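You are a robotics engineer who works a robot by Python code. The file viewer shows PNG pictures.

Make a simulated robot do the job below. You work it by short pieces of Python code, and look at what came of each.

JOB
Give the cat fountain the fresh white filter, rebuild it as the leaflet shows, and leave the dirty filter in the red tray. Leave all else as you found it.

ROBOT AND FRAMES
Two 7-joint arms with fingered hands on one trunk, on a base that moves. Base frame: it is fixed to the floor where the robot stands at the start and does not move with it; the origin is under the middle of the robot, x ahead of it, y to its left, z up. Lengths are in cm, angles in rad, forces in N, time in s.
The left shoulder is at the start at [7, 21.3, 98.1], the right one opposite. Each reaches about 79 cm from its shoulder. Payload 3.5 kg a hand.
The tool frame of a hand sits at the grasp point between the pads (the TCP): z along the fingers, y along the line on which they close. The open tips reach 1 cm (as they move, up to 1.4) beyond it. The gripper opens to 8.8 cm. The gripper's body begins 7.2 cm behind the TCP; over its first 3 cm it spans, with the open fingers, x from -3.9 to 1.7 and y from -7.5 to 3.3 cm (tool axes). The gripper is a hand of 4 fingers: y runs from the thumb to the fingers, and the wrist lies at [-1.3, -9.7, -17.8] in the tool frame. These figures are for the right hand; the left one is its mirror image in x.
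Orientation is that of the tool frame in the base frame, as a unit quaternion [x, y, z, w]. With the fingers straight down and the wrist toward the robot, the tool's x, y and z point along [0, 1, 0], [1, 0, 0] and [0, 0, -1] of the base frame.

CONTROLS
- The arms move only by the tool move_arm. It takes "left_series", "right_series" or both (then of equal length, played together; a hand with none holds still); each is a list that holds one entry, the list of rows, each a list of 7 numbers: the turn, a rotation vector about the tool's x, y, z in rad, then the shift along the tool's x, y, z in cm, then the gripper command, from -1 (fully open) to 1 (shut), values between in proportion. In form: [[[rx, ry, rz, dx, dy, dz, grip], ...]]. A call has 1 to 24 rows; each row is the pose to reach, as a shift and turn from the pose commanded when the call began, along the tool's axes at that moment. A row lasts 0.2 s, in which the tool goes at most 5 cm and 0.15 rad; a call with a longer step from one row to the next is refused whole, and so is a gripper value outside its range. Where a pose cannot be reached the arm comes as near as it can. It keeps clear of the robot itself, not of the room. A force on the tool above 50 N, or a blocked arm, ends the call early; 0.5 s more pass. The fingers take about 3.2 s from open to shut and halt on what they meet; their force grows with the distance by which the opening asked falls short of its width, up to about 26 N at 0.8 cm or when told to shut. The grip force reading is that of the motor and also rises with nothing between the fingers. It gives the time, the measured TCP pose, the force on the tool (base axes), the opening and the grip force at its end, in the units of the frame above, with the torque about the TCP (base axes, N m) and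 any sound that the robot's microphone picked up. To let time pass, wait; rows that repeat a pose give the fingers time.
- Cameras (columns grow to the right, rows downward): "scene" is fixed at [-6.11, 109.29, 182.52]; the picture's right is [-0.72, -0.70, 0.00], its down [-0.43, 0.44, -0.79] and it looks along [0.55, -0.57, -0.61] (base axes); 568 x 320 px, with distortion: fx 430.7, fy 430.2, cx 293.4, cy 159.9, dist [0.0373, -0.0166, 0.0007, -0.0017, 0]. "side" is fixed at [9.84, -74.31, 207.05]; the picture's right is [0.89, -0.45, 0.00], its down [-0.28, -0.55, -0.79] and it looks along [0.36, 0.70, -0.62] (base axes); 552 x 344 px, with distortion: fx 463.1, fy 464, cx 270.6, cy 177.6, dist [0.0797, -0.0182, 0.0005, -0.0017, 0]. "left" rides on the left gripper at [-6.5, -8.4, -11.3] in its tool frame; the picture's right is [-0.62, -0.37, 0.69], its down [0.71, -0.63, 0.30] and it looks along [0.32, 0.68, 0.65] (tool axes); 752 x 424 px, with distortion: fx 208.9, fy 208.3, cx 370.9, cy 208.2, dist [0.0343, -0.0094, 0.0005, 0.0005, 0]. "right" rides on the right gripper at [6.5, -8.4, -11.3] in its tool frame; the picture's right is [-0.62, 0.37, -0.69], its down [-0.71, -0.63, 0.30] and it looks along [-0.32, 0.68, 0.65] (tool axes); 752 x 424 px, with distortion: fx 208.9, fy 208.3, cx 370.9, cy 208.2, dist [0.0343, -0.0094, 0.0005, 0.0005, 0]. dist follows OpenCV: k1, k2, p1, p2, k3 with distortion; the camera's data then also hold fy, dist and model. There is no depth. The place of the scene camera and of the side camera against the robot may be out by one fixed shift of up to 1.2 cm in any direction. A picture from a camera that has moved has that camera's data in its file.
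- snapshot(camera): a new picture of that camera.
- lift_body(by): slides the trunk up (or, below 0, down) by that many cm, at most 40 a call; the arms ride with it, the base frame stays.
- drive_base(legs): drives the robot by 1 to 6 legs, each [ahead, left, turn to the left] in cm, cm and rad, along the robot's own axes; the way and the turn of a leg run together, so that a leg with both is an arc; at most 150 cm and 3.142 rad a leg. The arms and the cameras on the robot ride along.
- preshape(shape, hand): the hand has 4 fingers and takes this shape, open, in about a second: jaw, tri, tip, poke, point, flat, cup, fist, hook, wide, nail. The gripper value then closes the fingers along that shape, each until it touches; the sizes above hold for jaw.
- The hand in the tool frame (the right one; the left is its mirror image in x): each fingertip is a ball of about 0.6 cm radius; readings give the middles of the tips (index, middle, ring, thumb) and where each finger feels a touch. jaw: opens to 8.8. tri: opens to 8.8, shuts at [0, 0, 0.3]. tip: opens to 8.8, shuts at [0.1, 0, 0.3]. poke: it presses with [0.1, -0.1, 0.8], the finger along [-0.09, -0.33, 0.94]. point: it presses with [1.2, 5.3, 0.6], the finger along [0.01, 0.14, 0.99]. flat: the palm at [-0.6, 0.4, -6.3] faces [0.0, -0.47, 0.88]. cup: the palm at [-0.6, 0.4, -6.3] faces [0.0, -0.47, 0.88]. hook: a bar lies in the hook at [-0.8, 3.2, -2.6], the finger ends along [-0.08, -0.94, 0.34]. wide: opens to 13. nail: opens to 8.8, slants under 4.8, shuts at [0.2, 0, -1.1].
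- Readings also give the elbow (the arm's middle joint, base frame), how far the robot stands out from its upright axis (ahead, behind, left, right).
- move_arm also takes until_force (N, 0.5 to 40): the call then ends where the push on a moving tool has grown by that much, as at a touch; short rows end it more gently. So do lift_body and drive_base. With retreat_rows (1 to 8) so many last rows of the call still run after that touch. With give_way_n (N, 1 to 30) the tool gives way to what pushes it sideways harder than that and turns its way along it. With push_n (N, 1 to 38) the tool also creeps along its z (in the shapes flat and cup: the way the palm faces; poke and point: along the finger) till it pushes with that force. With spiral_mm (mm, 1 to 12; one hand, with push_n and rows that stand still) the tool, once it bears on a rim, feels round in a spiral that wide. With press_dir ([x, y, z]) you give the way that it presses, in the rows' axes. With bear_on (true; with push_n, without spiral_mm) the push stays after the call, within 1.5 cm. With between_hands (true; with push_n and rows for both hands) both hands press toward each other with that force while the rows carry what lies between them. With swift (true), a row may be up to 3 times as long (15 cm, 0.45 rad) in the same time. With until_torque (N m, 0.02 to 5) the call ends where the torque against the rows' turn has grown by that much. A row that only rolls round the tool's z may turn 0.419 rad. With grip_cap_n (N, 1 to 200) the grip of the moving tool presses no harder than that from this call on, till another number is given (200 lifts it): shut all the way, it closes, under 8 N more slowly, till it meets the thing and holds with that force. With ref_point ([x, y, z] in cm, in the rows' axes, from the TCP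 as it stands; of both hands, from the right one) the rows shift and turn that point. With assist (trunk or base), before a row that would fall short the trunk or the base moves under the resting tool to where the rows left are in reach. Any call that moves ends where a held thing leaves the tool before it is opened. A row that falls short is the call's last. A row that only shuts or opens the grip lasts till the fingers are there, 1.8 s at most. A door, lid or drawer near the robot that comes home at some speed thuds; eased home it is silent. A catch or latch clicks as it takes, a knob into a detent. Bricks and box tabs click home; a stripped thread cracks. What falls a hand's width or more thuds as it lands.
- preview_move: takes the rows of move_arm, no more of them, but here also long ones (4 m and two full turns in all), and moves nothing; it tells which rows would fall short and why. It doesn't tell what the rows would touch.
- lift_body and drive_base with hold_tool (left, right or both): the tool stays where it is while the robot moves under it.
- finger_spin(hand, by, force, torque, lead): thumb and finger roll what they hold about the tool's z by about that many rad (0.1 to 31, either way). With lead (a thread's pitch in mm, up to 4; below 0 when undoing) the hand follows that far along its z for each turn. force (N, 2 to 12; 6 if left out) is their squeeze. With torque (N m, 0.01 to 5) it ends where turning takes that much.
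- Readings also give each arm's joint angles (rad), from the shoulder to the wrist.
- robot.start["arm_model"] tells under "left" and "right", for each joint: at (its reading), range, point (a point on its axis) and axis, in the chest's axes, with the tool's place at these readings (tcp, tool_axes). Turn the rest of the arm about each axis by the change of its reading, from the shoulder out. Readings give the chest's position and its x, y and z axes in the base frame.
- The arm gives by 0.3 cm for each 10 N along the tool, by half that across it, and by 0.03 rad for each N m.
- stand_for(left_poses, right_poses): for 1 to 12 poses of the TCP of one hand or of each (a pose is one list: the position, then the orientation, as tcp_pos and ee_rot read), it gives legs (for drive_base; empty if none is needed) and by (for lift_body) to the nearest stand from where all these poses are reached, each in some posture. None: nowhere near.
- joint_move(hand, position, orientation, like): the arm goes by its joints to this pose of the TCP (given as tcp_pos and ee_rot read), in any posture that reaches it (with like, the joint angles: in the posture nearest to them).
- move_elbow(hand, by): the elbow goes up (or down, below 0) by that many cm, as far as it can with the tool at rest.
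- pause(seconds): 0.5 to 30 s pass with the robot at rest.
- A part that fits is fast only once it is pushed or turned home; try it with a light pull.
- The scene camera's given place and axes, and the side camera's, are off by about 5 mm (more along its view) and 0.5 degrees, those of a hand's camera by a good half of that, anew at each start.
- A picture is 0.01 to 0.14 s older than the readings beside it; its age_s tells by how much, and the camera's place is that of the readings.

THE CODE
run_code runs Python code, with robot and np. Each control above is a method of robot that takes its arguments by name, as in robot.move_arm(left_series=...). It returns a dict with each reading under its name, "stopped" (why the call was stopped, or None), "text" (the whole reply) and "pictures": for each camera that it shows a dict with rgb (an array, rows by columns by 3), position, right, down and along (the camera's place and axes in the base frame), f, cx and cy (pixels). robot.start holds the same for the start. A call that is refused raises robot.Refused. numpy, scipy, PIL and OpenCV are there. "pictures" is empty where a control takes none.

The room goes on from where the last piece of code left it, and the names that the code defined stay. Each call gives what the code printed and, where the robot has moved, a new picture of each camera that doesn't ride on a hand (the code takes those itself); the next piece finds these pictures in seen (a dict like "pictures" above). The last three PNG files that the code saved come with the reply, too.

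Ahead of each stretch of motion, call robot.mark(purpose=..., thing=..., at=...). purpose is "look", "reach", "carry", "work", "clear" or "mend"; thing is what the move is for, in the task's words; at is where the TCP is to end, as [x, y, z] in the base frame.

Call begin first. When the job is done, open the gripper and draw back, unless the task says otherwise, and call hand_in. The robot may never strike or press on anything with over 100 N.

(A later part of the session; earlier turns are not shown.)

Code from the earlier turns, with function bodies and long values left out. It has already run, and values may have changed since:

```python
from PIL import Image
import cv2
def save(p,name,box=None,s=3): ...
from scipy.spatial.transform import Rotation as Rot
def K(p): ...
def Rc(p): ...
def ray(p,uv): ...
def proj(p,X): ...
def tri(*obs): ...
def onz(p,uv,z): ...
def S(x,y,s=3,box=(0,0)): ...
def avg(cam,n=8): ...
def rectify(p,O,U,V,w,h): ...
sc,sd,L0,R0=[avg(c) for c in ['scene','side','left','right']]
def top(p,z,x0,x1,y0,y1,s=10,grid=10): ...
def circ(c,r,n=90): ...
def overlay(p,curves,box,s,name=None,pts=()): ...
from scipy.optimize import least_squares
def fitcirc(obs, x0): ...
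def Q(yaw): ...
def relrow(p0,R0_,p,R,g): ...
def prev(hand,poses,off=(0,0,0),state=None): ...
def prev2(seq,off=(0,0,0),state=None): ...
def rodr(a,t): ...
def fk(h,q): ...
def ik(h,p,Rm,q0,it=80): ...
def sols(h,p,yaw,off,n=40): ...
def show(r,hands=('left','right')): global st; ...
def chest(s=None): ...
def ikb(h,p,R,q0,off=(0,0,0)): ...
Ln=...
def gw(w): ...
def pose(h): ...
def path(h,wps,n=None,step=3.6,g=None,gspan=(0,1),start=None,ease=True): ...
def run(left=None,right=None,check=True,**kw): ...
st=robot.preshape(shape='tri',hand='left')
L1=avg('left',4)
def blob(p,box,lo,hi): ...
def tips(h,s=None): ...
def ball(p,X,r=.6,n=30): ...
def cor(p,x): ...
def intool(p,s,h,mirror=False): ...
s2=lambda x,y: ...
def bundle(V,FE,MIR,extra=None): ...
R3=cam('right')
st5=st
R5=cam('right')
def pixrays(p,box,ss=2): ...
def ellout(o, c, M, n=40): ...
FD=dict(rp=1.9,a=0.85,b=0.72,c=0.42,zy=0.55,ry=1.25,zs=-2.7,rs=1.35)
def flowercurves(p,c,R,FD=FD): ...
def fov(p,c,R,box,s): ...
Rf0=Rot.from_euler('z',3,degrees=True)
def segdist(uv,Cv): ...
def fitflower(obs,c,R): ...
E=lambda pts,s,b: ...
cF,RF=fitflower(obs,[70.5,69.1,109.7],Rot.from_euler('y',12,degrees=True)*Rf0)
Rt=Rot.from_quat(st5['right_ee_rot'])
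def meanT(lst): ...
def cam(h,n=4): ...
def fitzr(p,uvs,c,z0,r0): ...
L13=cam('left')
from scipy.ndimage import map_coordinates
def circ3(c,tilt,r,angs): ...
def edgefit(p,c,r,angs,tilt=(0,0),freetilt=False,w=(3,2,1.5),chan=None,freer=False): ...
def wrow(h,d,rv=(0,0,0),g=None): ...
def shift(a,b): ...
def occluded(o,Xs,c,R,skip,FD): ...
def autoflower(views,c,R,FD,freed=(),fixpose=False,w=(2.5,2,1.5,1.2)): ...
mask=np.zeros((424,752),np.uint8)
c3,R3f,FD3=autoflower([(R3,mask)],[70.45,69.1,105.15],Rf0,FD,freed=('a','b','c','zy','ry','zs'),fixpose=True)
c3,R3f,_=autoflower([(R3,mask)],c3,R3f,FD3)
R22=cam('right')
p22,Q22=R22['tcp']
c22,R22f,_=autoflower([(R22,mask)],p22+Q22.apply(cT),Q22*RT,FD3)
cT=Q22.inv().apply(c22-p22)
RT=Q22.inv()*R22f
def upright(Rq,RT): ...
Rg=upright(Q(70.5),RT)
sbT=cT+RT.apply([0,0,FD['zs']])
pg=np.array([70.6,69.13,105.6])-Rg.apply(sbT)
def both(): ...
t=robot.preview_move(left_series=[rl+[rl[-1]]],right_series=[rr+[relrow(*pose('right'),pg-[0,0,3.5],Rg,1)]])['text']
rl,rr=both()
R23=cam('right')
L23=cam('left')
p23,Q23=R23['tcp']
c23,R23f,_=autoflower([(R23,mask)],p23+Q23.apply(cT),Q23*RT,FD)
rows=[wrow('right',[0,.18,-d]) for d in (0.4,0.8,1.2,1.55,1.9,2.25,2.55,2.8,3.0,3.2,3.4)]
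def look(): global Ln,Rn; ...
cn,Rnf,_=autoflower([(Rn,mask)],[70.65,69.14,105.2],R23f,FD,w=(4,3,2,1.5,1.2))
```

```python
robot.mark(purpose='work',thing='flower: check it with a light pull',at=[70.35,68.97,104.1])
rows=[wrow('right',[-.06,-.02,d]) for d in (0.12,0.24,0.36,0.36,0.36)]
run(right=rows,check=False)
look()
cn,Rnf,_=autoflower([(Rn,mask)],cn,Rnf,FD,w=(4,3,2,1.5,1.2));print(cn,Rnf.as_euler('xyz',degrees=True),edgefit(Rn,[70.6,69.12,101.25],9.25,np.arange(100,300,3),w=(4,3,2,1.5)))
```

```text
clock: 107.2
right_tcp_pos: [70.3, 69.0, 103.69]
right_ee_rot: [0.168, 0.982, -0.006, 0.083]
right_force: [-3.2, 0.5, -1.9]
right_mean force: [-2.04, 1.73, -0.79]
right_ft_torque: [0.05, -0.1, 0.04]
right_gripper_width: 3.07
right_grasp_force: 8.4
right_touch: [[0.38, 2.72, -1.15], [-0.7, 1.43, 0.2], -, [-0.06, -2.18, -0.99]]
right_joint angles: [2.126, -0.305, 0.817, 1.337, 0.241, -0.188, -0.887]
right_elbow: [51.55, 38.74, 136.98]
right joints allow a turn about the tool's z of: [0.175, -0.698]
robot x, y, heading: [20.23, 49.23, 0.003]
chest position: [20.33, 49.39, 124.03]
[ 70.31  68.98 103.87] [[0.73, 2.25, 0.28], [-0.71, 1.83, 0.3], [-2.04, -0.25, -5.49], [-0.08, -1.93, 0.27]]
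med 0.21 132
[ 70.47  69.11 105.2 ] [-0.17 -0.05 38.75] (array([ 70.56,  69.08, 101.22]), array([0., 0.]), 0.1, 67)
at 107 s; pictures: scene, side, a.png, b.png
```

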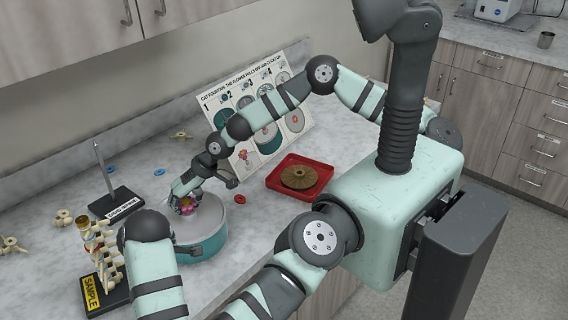

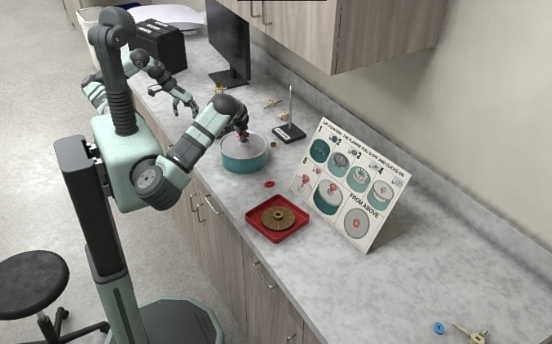

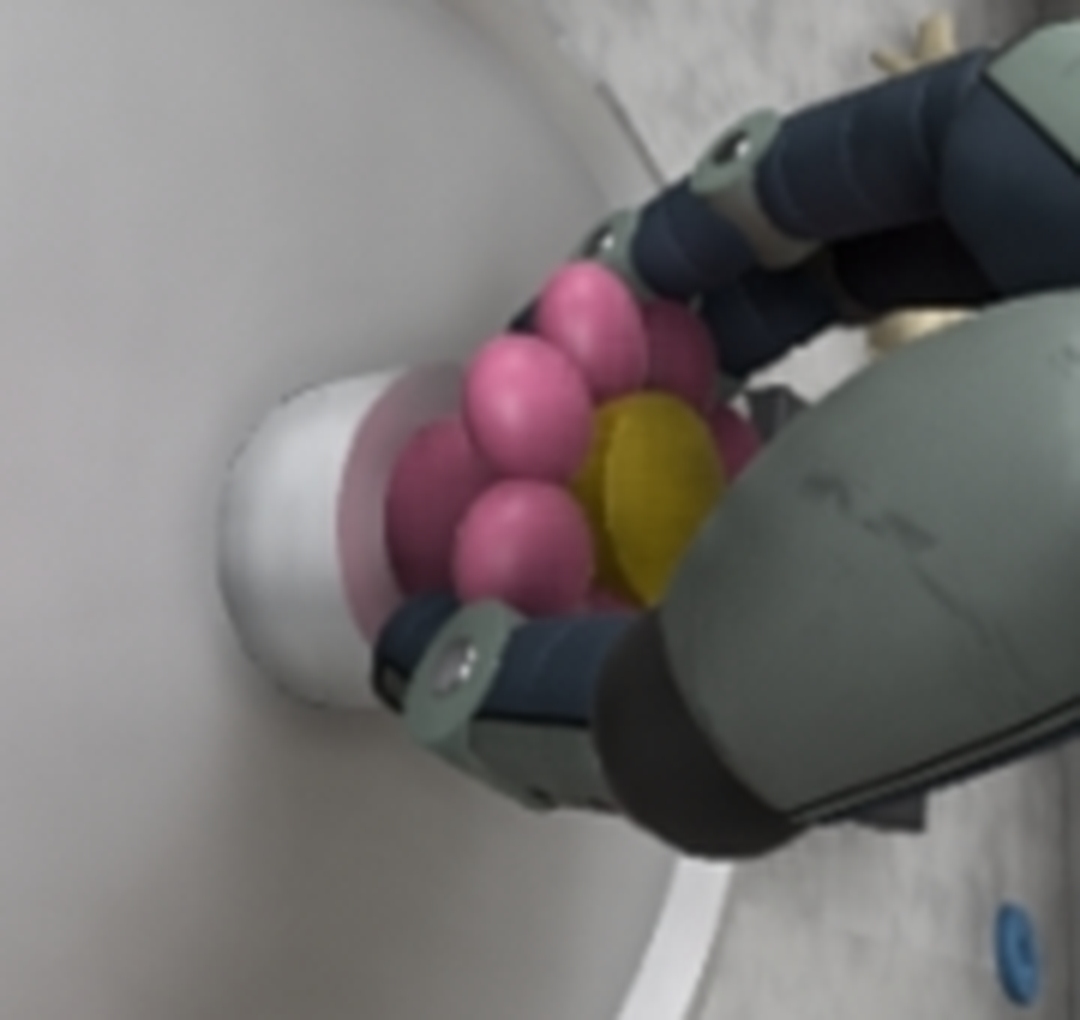

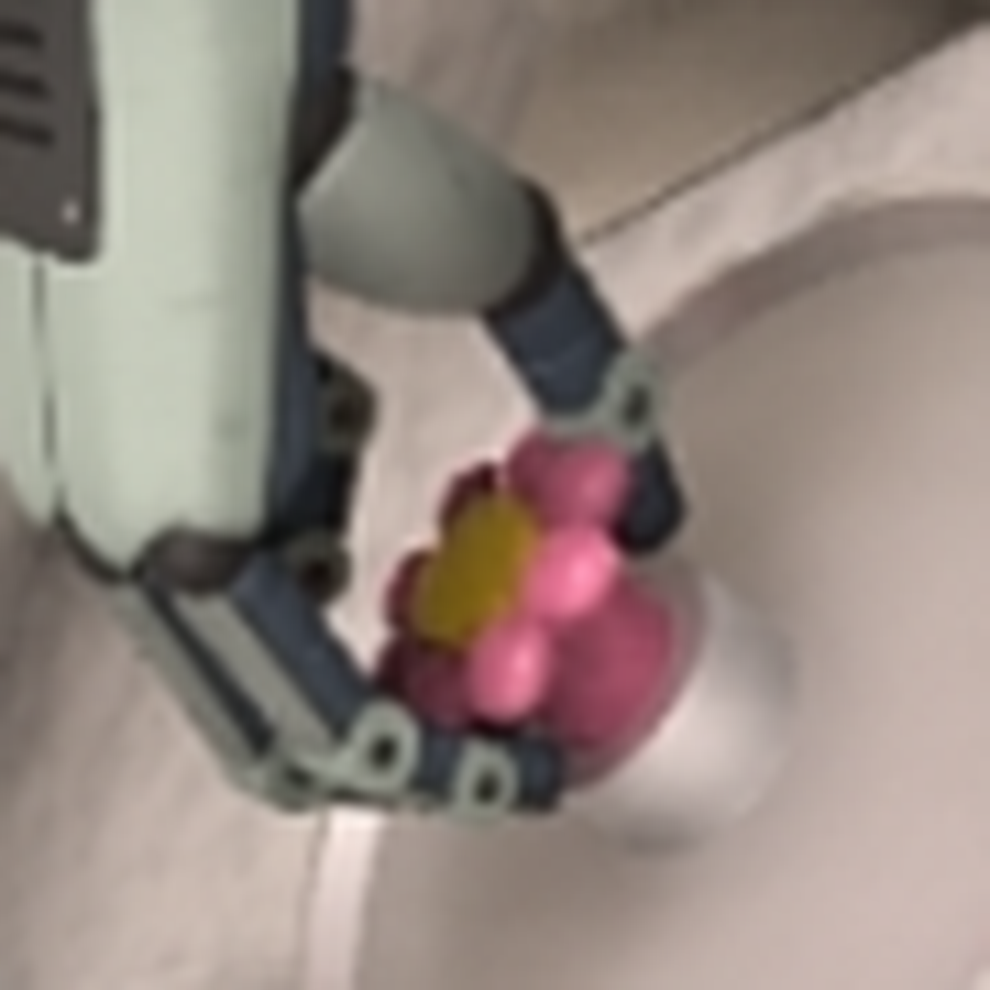

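```python
rows=[wrow('right',[-.03,0,d]) for d in (0.16,0.16,0.16)]
run(right=rows,check=False)
look()
cn,Rnf,_=autoflower([(Rn,mask)],cn,Rnf,FD,w=(4,3,2,1.5,1.2));print(cn,Rnf.as_euler('xyz',degrees=True),edgefit(Rn,[70.6,69.12,101.25],9.25,np.arange(100,300,3),w=(4,3,2,1.5)))
```

```text
clock: 107.9
right_tcp_pos: [70.29, 69.0, 103.72]
right_ee_rot: [0.167, 0.982, -0.008, 0.084]
right_force: [-2.5, 0.5, -4.6]
right_mean force: [-2.29, 0.26, -4.09]
right_ft_torque: [0.02, -0.04, 0.09]
right_gripper_width: 3.07
right_grasp_force: 9.5
right_touch: [[0.46, 2.74, -1.04], [-0.67, 1.51, 0.16], -, [-0.13, -2.2, -1.03]]
right_joint angles: [2.128, -0.307, 0.819, 1.335, 0.243, -0.19, -0.885]
right_elbow: [51.65, 38.51, 136.87]
right joints allow a turn about the tool's z of: [0.175, -0.698]
robot x, y, heading: [20.23, 49.22, 0.003]
chest position: [20.38, 49.36, 124.03]
[ 70.31  68.99 103.9 ] [[0.72, 2.17, 0.24], [-0.71, 1.83, 0.3], [-2.04, -0.25, -5.49], [-0.08, -1.93, 0.27]]
med 0.21 129
[ 70.46  69.1  105.22] [-0.16 -0.03 38.82] (array([ 70.57,  69.09, 101.23]), array([0., 0.]), 0.1, 67)
at 108 s; pictures: scene, side, a.png, b.png
```

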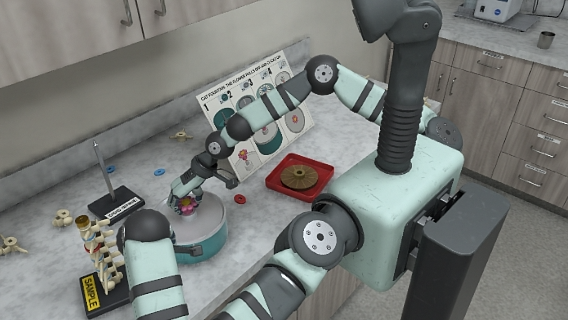

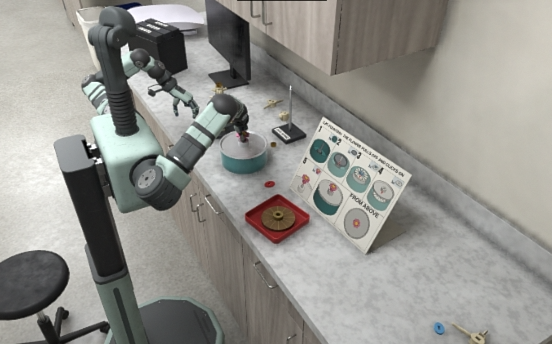

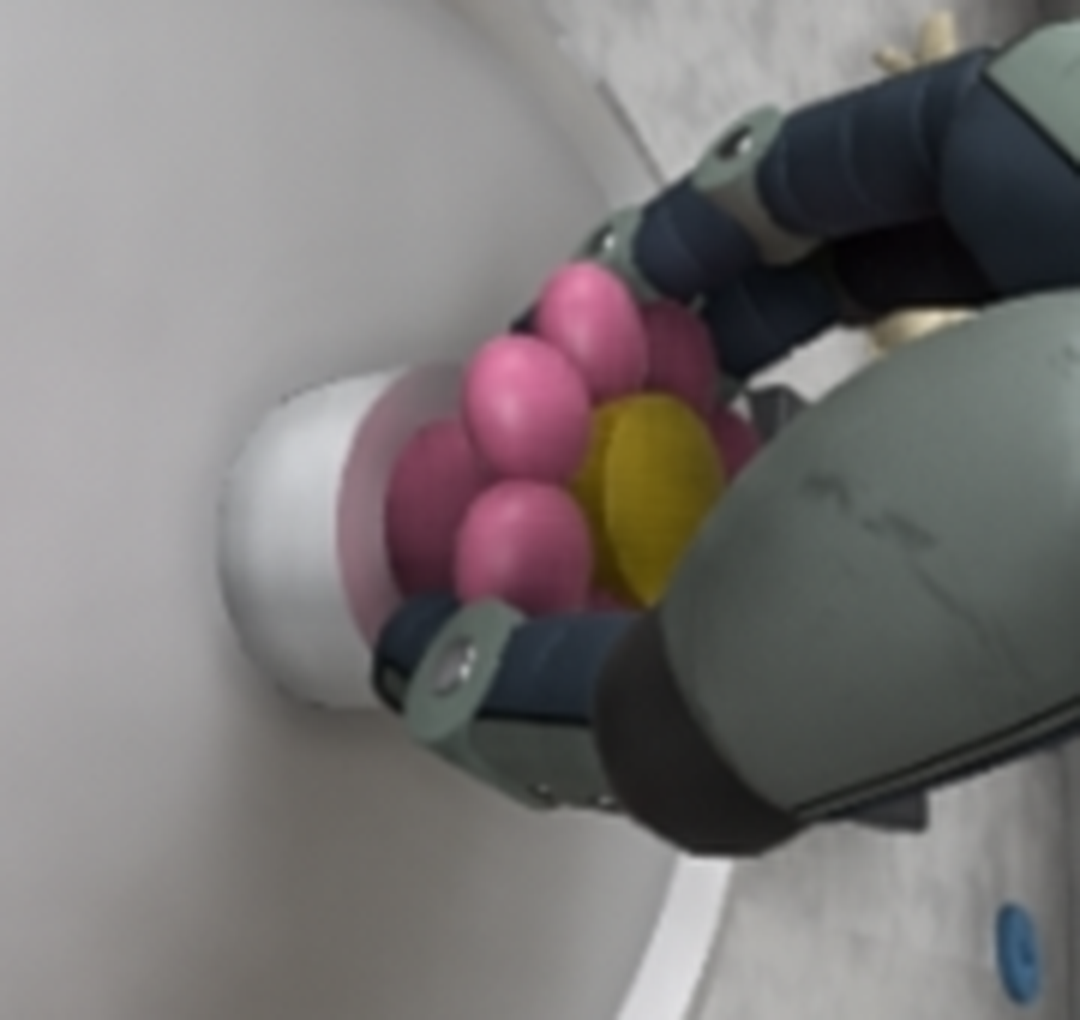

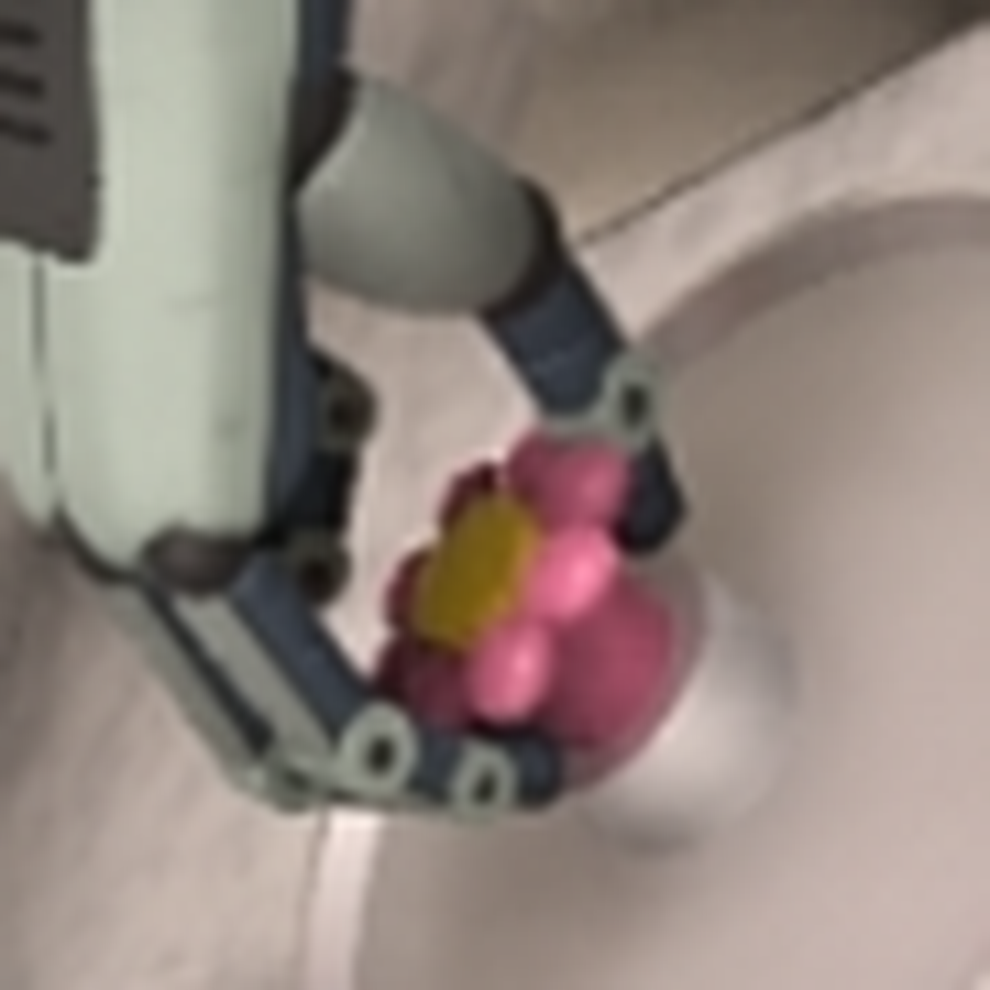

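```python
robot.mark(purpose='clear',thing='flower',at=[58,42,113])
wp=[([70.3,69.0,109],None),([68.5,65,112.5],62),([58,42,113],35)]
t=robot.preview_move(right_series=[path('right',wp,n=13)])['text'];assert 'every row is in reach' in t,t
run(right=[wrow('right',[0,0,-.2],g=-1)],left=[[0,0,0,0,0,0,-1]],check=False)
if st['right_gripper_width']<7.5: run(right=[[0,0,0,0,0,0,-1]],check=False)
assert st['right_gripper_width']>7.5
run(right=path('right',wp,n=13))
Lf=cam('left');Rf=cam('right');scf=avg('scene');sdf=avg('side')
Image.fromarray(np.hstack([overlay(p,[],(320,80,455,225),6) for p in (L1,Lf)])).save('a.png')
Image.fromarray(np.vstack([overlay(p,[],(0,40,400,320),3) for p in (sc,scf)])).save('b.png')
Image.fromarray(np.hstack([overlay(p,[],(150,60,420,270),3) for p in (sd,sdf)])).save('c.png')
```

```text
clock: 108.6
left_tcp_pos: [52.93, 84.45, 110.63]
left_ee_rot: [0.888, 0.46, -0.005, 0.002]
left_force: [0.9, -0.3, -0.7]
left_ft_torque: [-0.01, 0.01, 0.03]
left_gripper_width: 8.1
left_grasp_force: 0.2
left_joint angles: [2.077, 1.792, 1.663, 2.316, 1.414, -0.353, -1.522]
left_elbow: [23.55, 99.83, 122.79]
right_tcp_pos: [70.34, 69.05, 104.03]
right_ee_rot: [0.169, 0.982, -0.008, 0.085]
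right_force: [-1.3, -0.7, -1.3]
right_ft_torque: [0.01, -0.05, 0.01]
right_gripper_width: 3.29
right_grasp_force: 0.0
right_touch: [[0.44, 2.69, -1.25], -, -, [-0.07, -2.33, -1.04]]
right_joint angles: [2.126, -0.309, 0.819, 1.332, 0.243, -0.19, -0.883]
right_elbow: [51.66, 38.78, 136.54]
left joints allow a turn about the tool's z of: [0.524, -0.349]
right joints allow a turn about the tool's z of: [0.175, -0.698]
robot x, y, heading: [20.23, 49.22, 0.003]
chest position: [20.35, 49.34, 124.04]
clock: 109.7
right_tcp_pos: [70.37, 69.04, 103.99]
right_ee_rot: [0.17, 0.982, -0.008, 0.084]
right_force: [-0.2, -0.4, -0.2]
right_mean force: [0.19, 0.0, -0.01]
right_ft_torque: [0.0, 0.02, 0.0]
right_gripper_width: 8.77
right_grasp_force: 0.1
right_joint angles: [2.124, -0.309, 0.817, 1.33, 0.243, -0.192, -0.883]
right_elbow: [51.66, 38.78, 136.54]
right joints allow a turn about the tool's z of: [0.175, -0.698]
robot x, y, heading: [20.23, 49.22, 0.003]
chest position: [20.38, 49.34, 124.04]
clock: 112.8
right_tcp_pos: [58.0, 41.93, 112.88]
right_ee_rot: [0.461, 0.887, 0.001, -0.002]
right_force: [0.7, 0.6, 0.0]
right_ft_torque: [0.0, 0.02, 0.01]
right_gripper_width: 8.78
right_grasp_force: 0.0
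right_joint angles: [2.719, 0.539, 0.815, 2.45, 0.578, 0.023, -0.353]
right_elbow: [39.98, 14.36, 147.3]
right joints allow a turn about the tool's z of: [1.92, -2.967]
robot x, y, heading: [20.23, 49.22, 0.003]
chest position: [20.34, 49.24, 124.12]
at 113 s; pictures: scene, side, a.png, b.png, c.png
```

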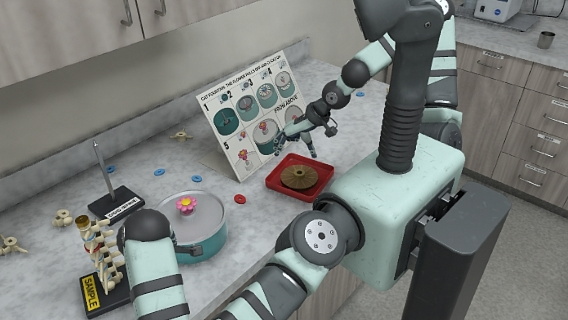

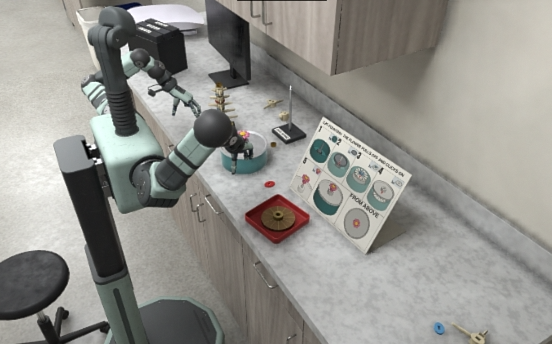

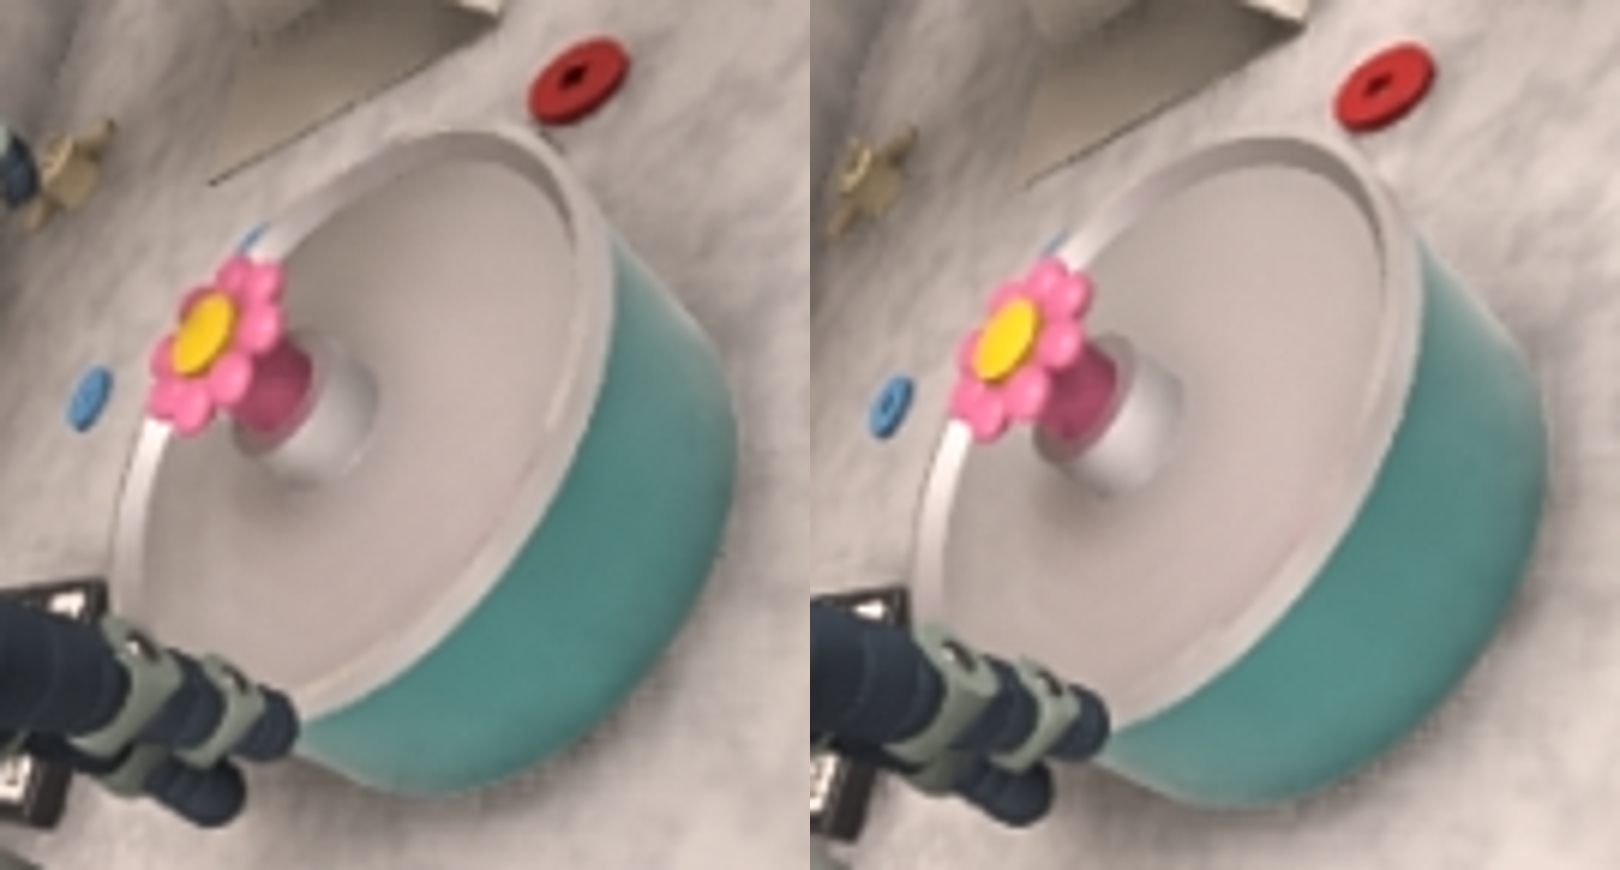

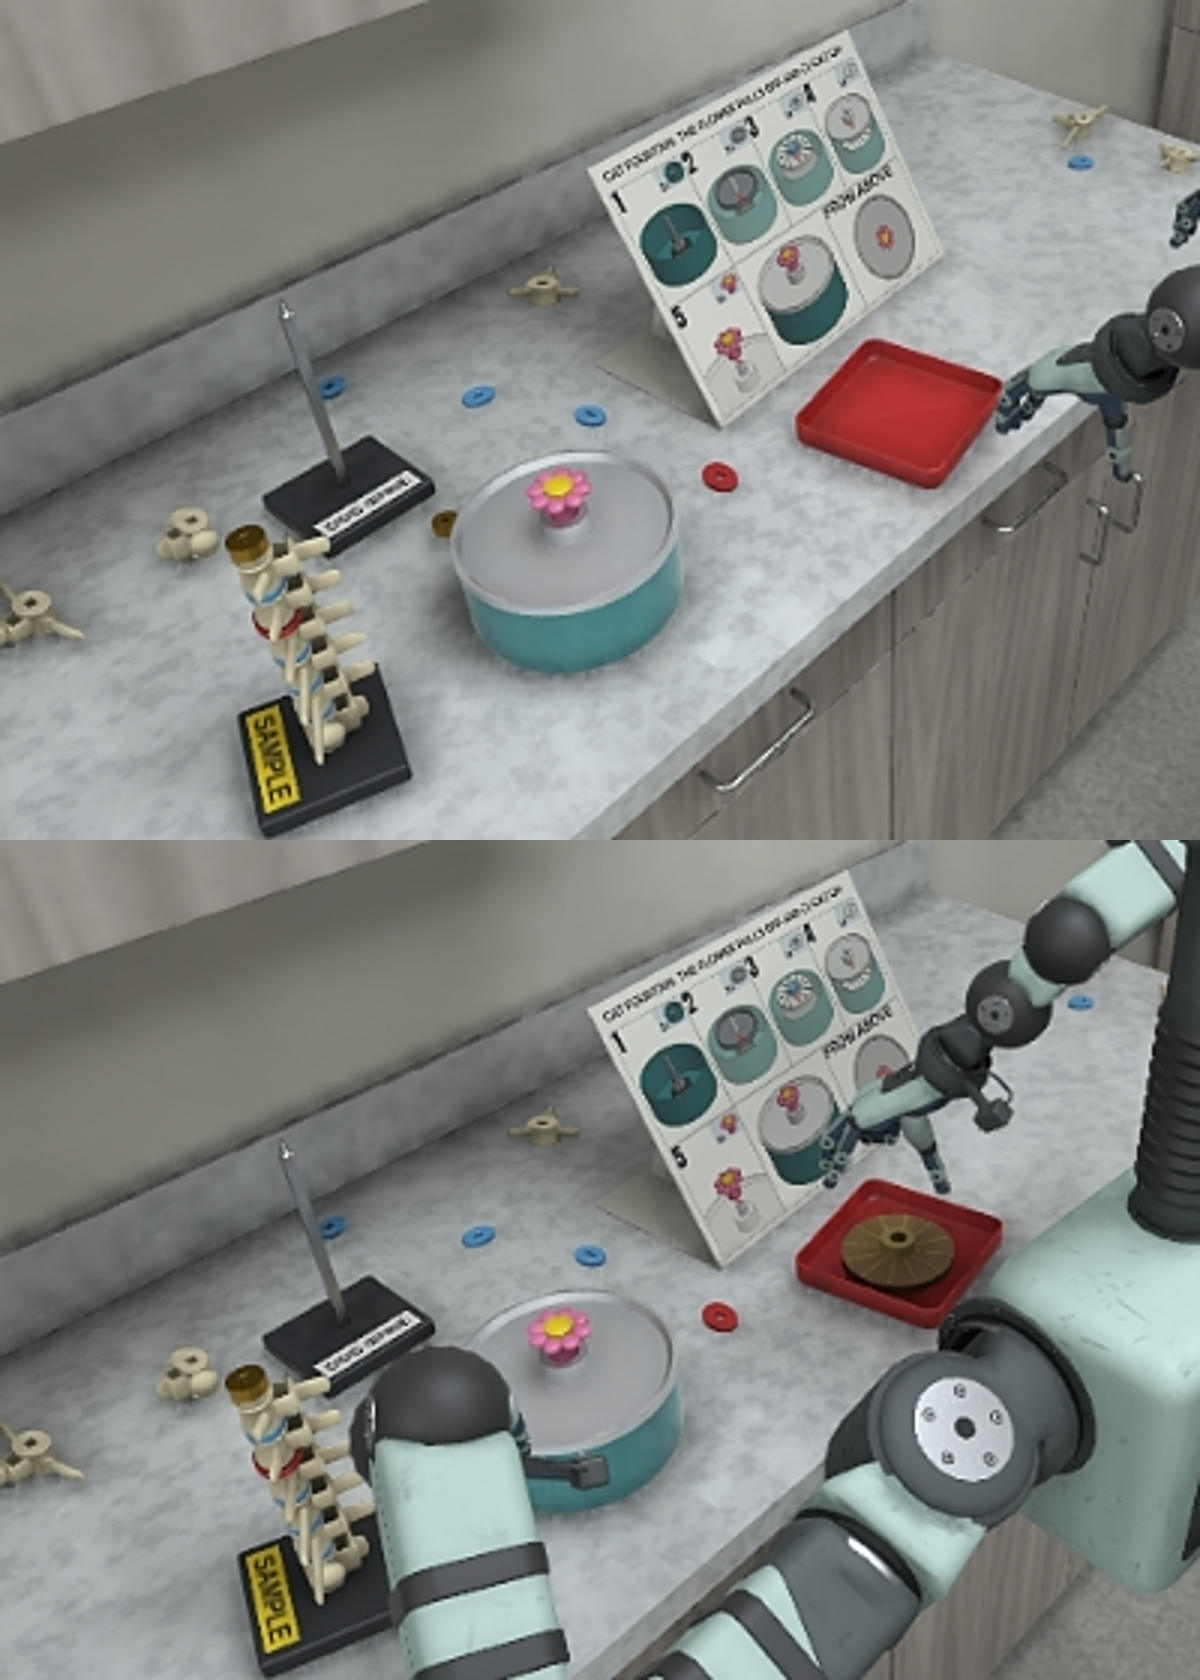

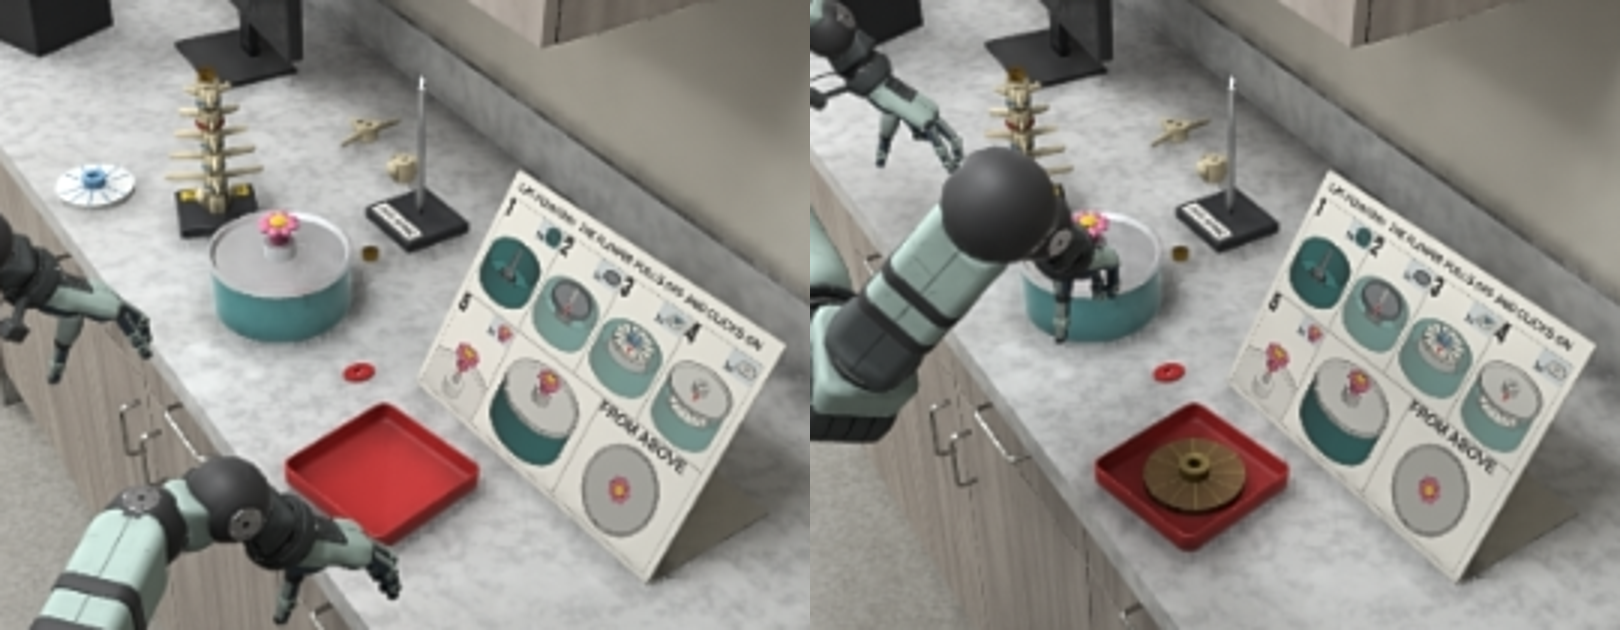

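Request:
hand_in()

```text
Handed in.
```

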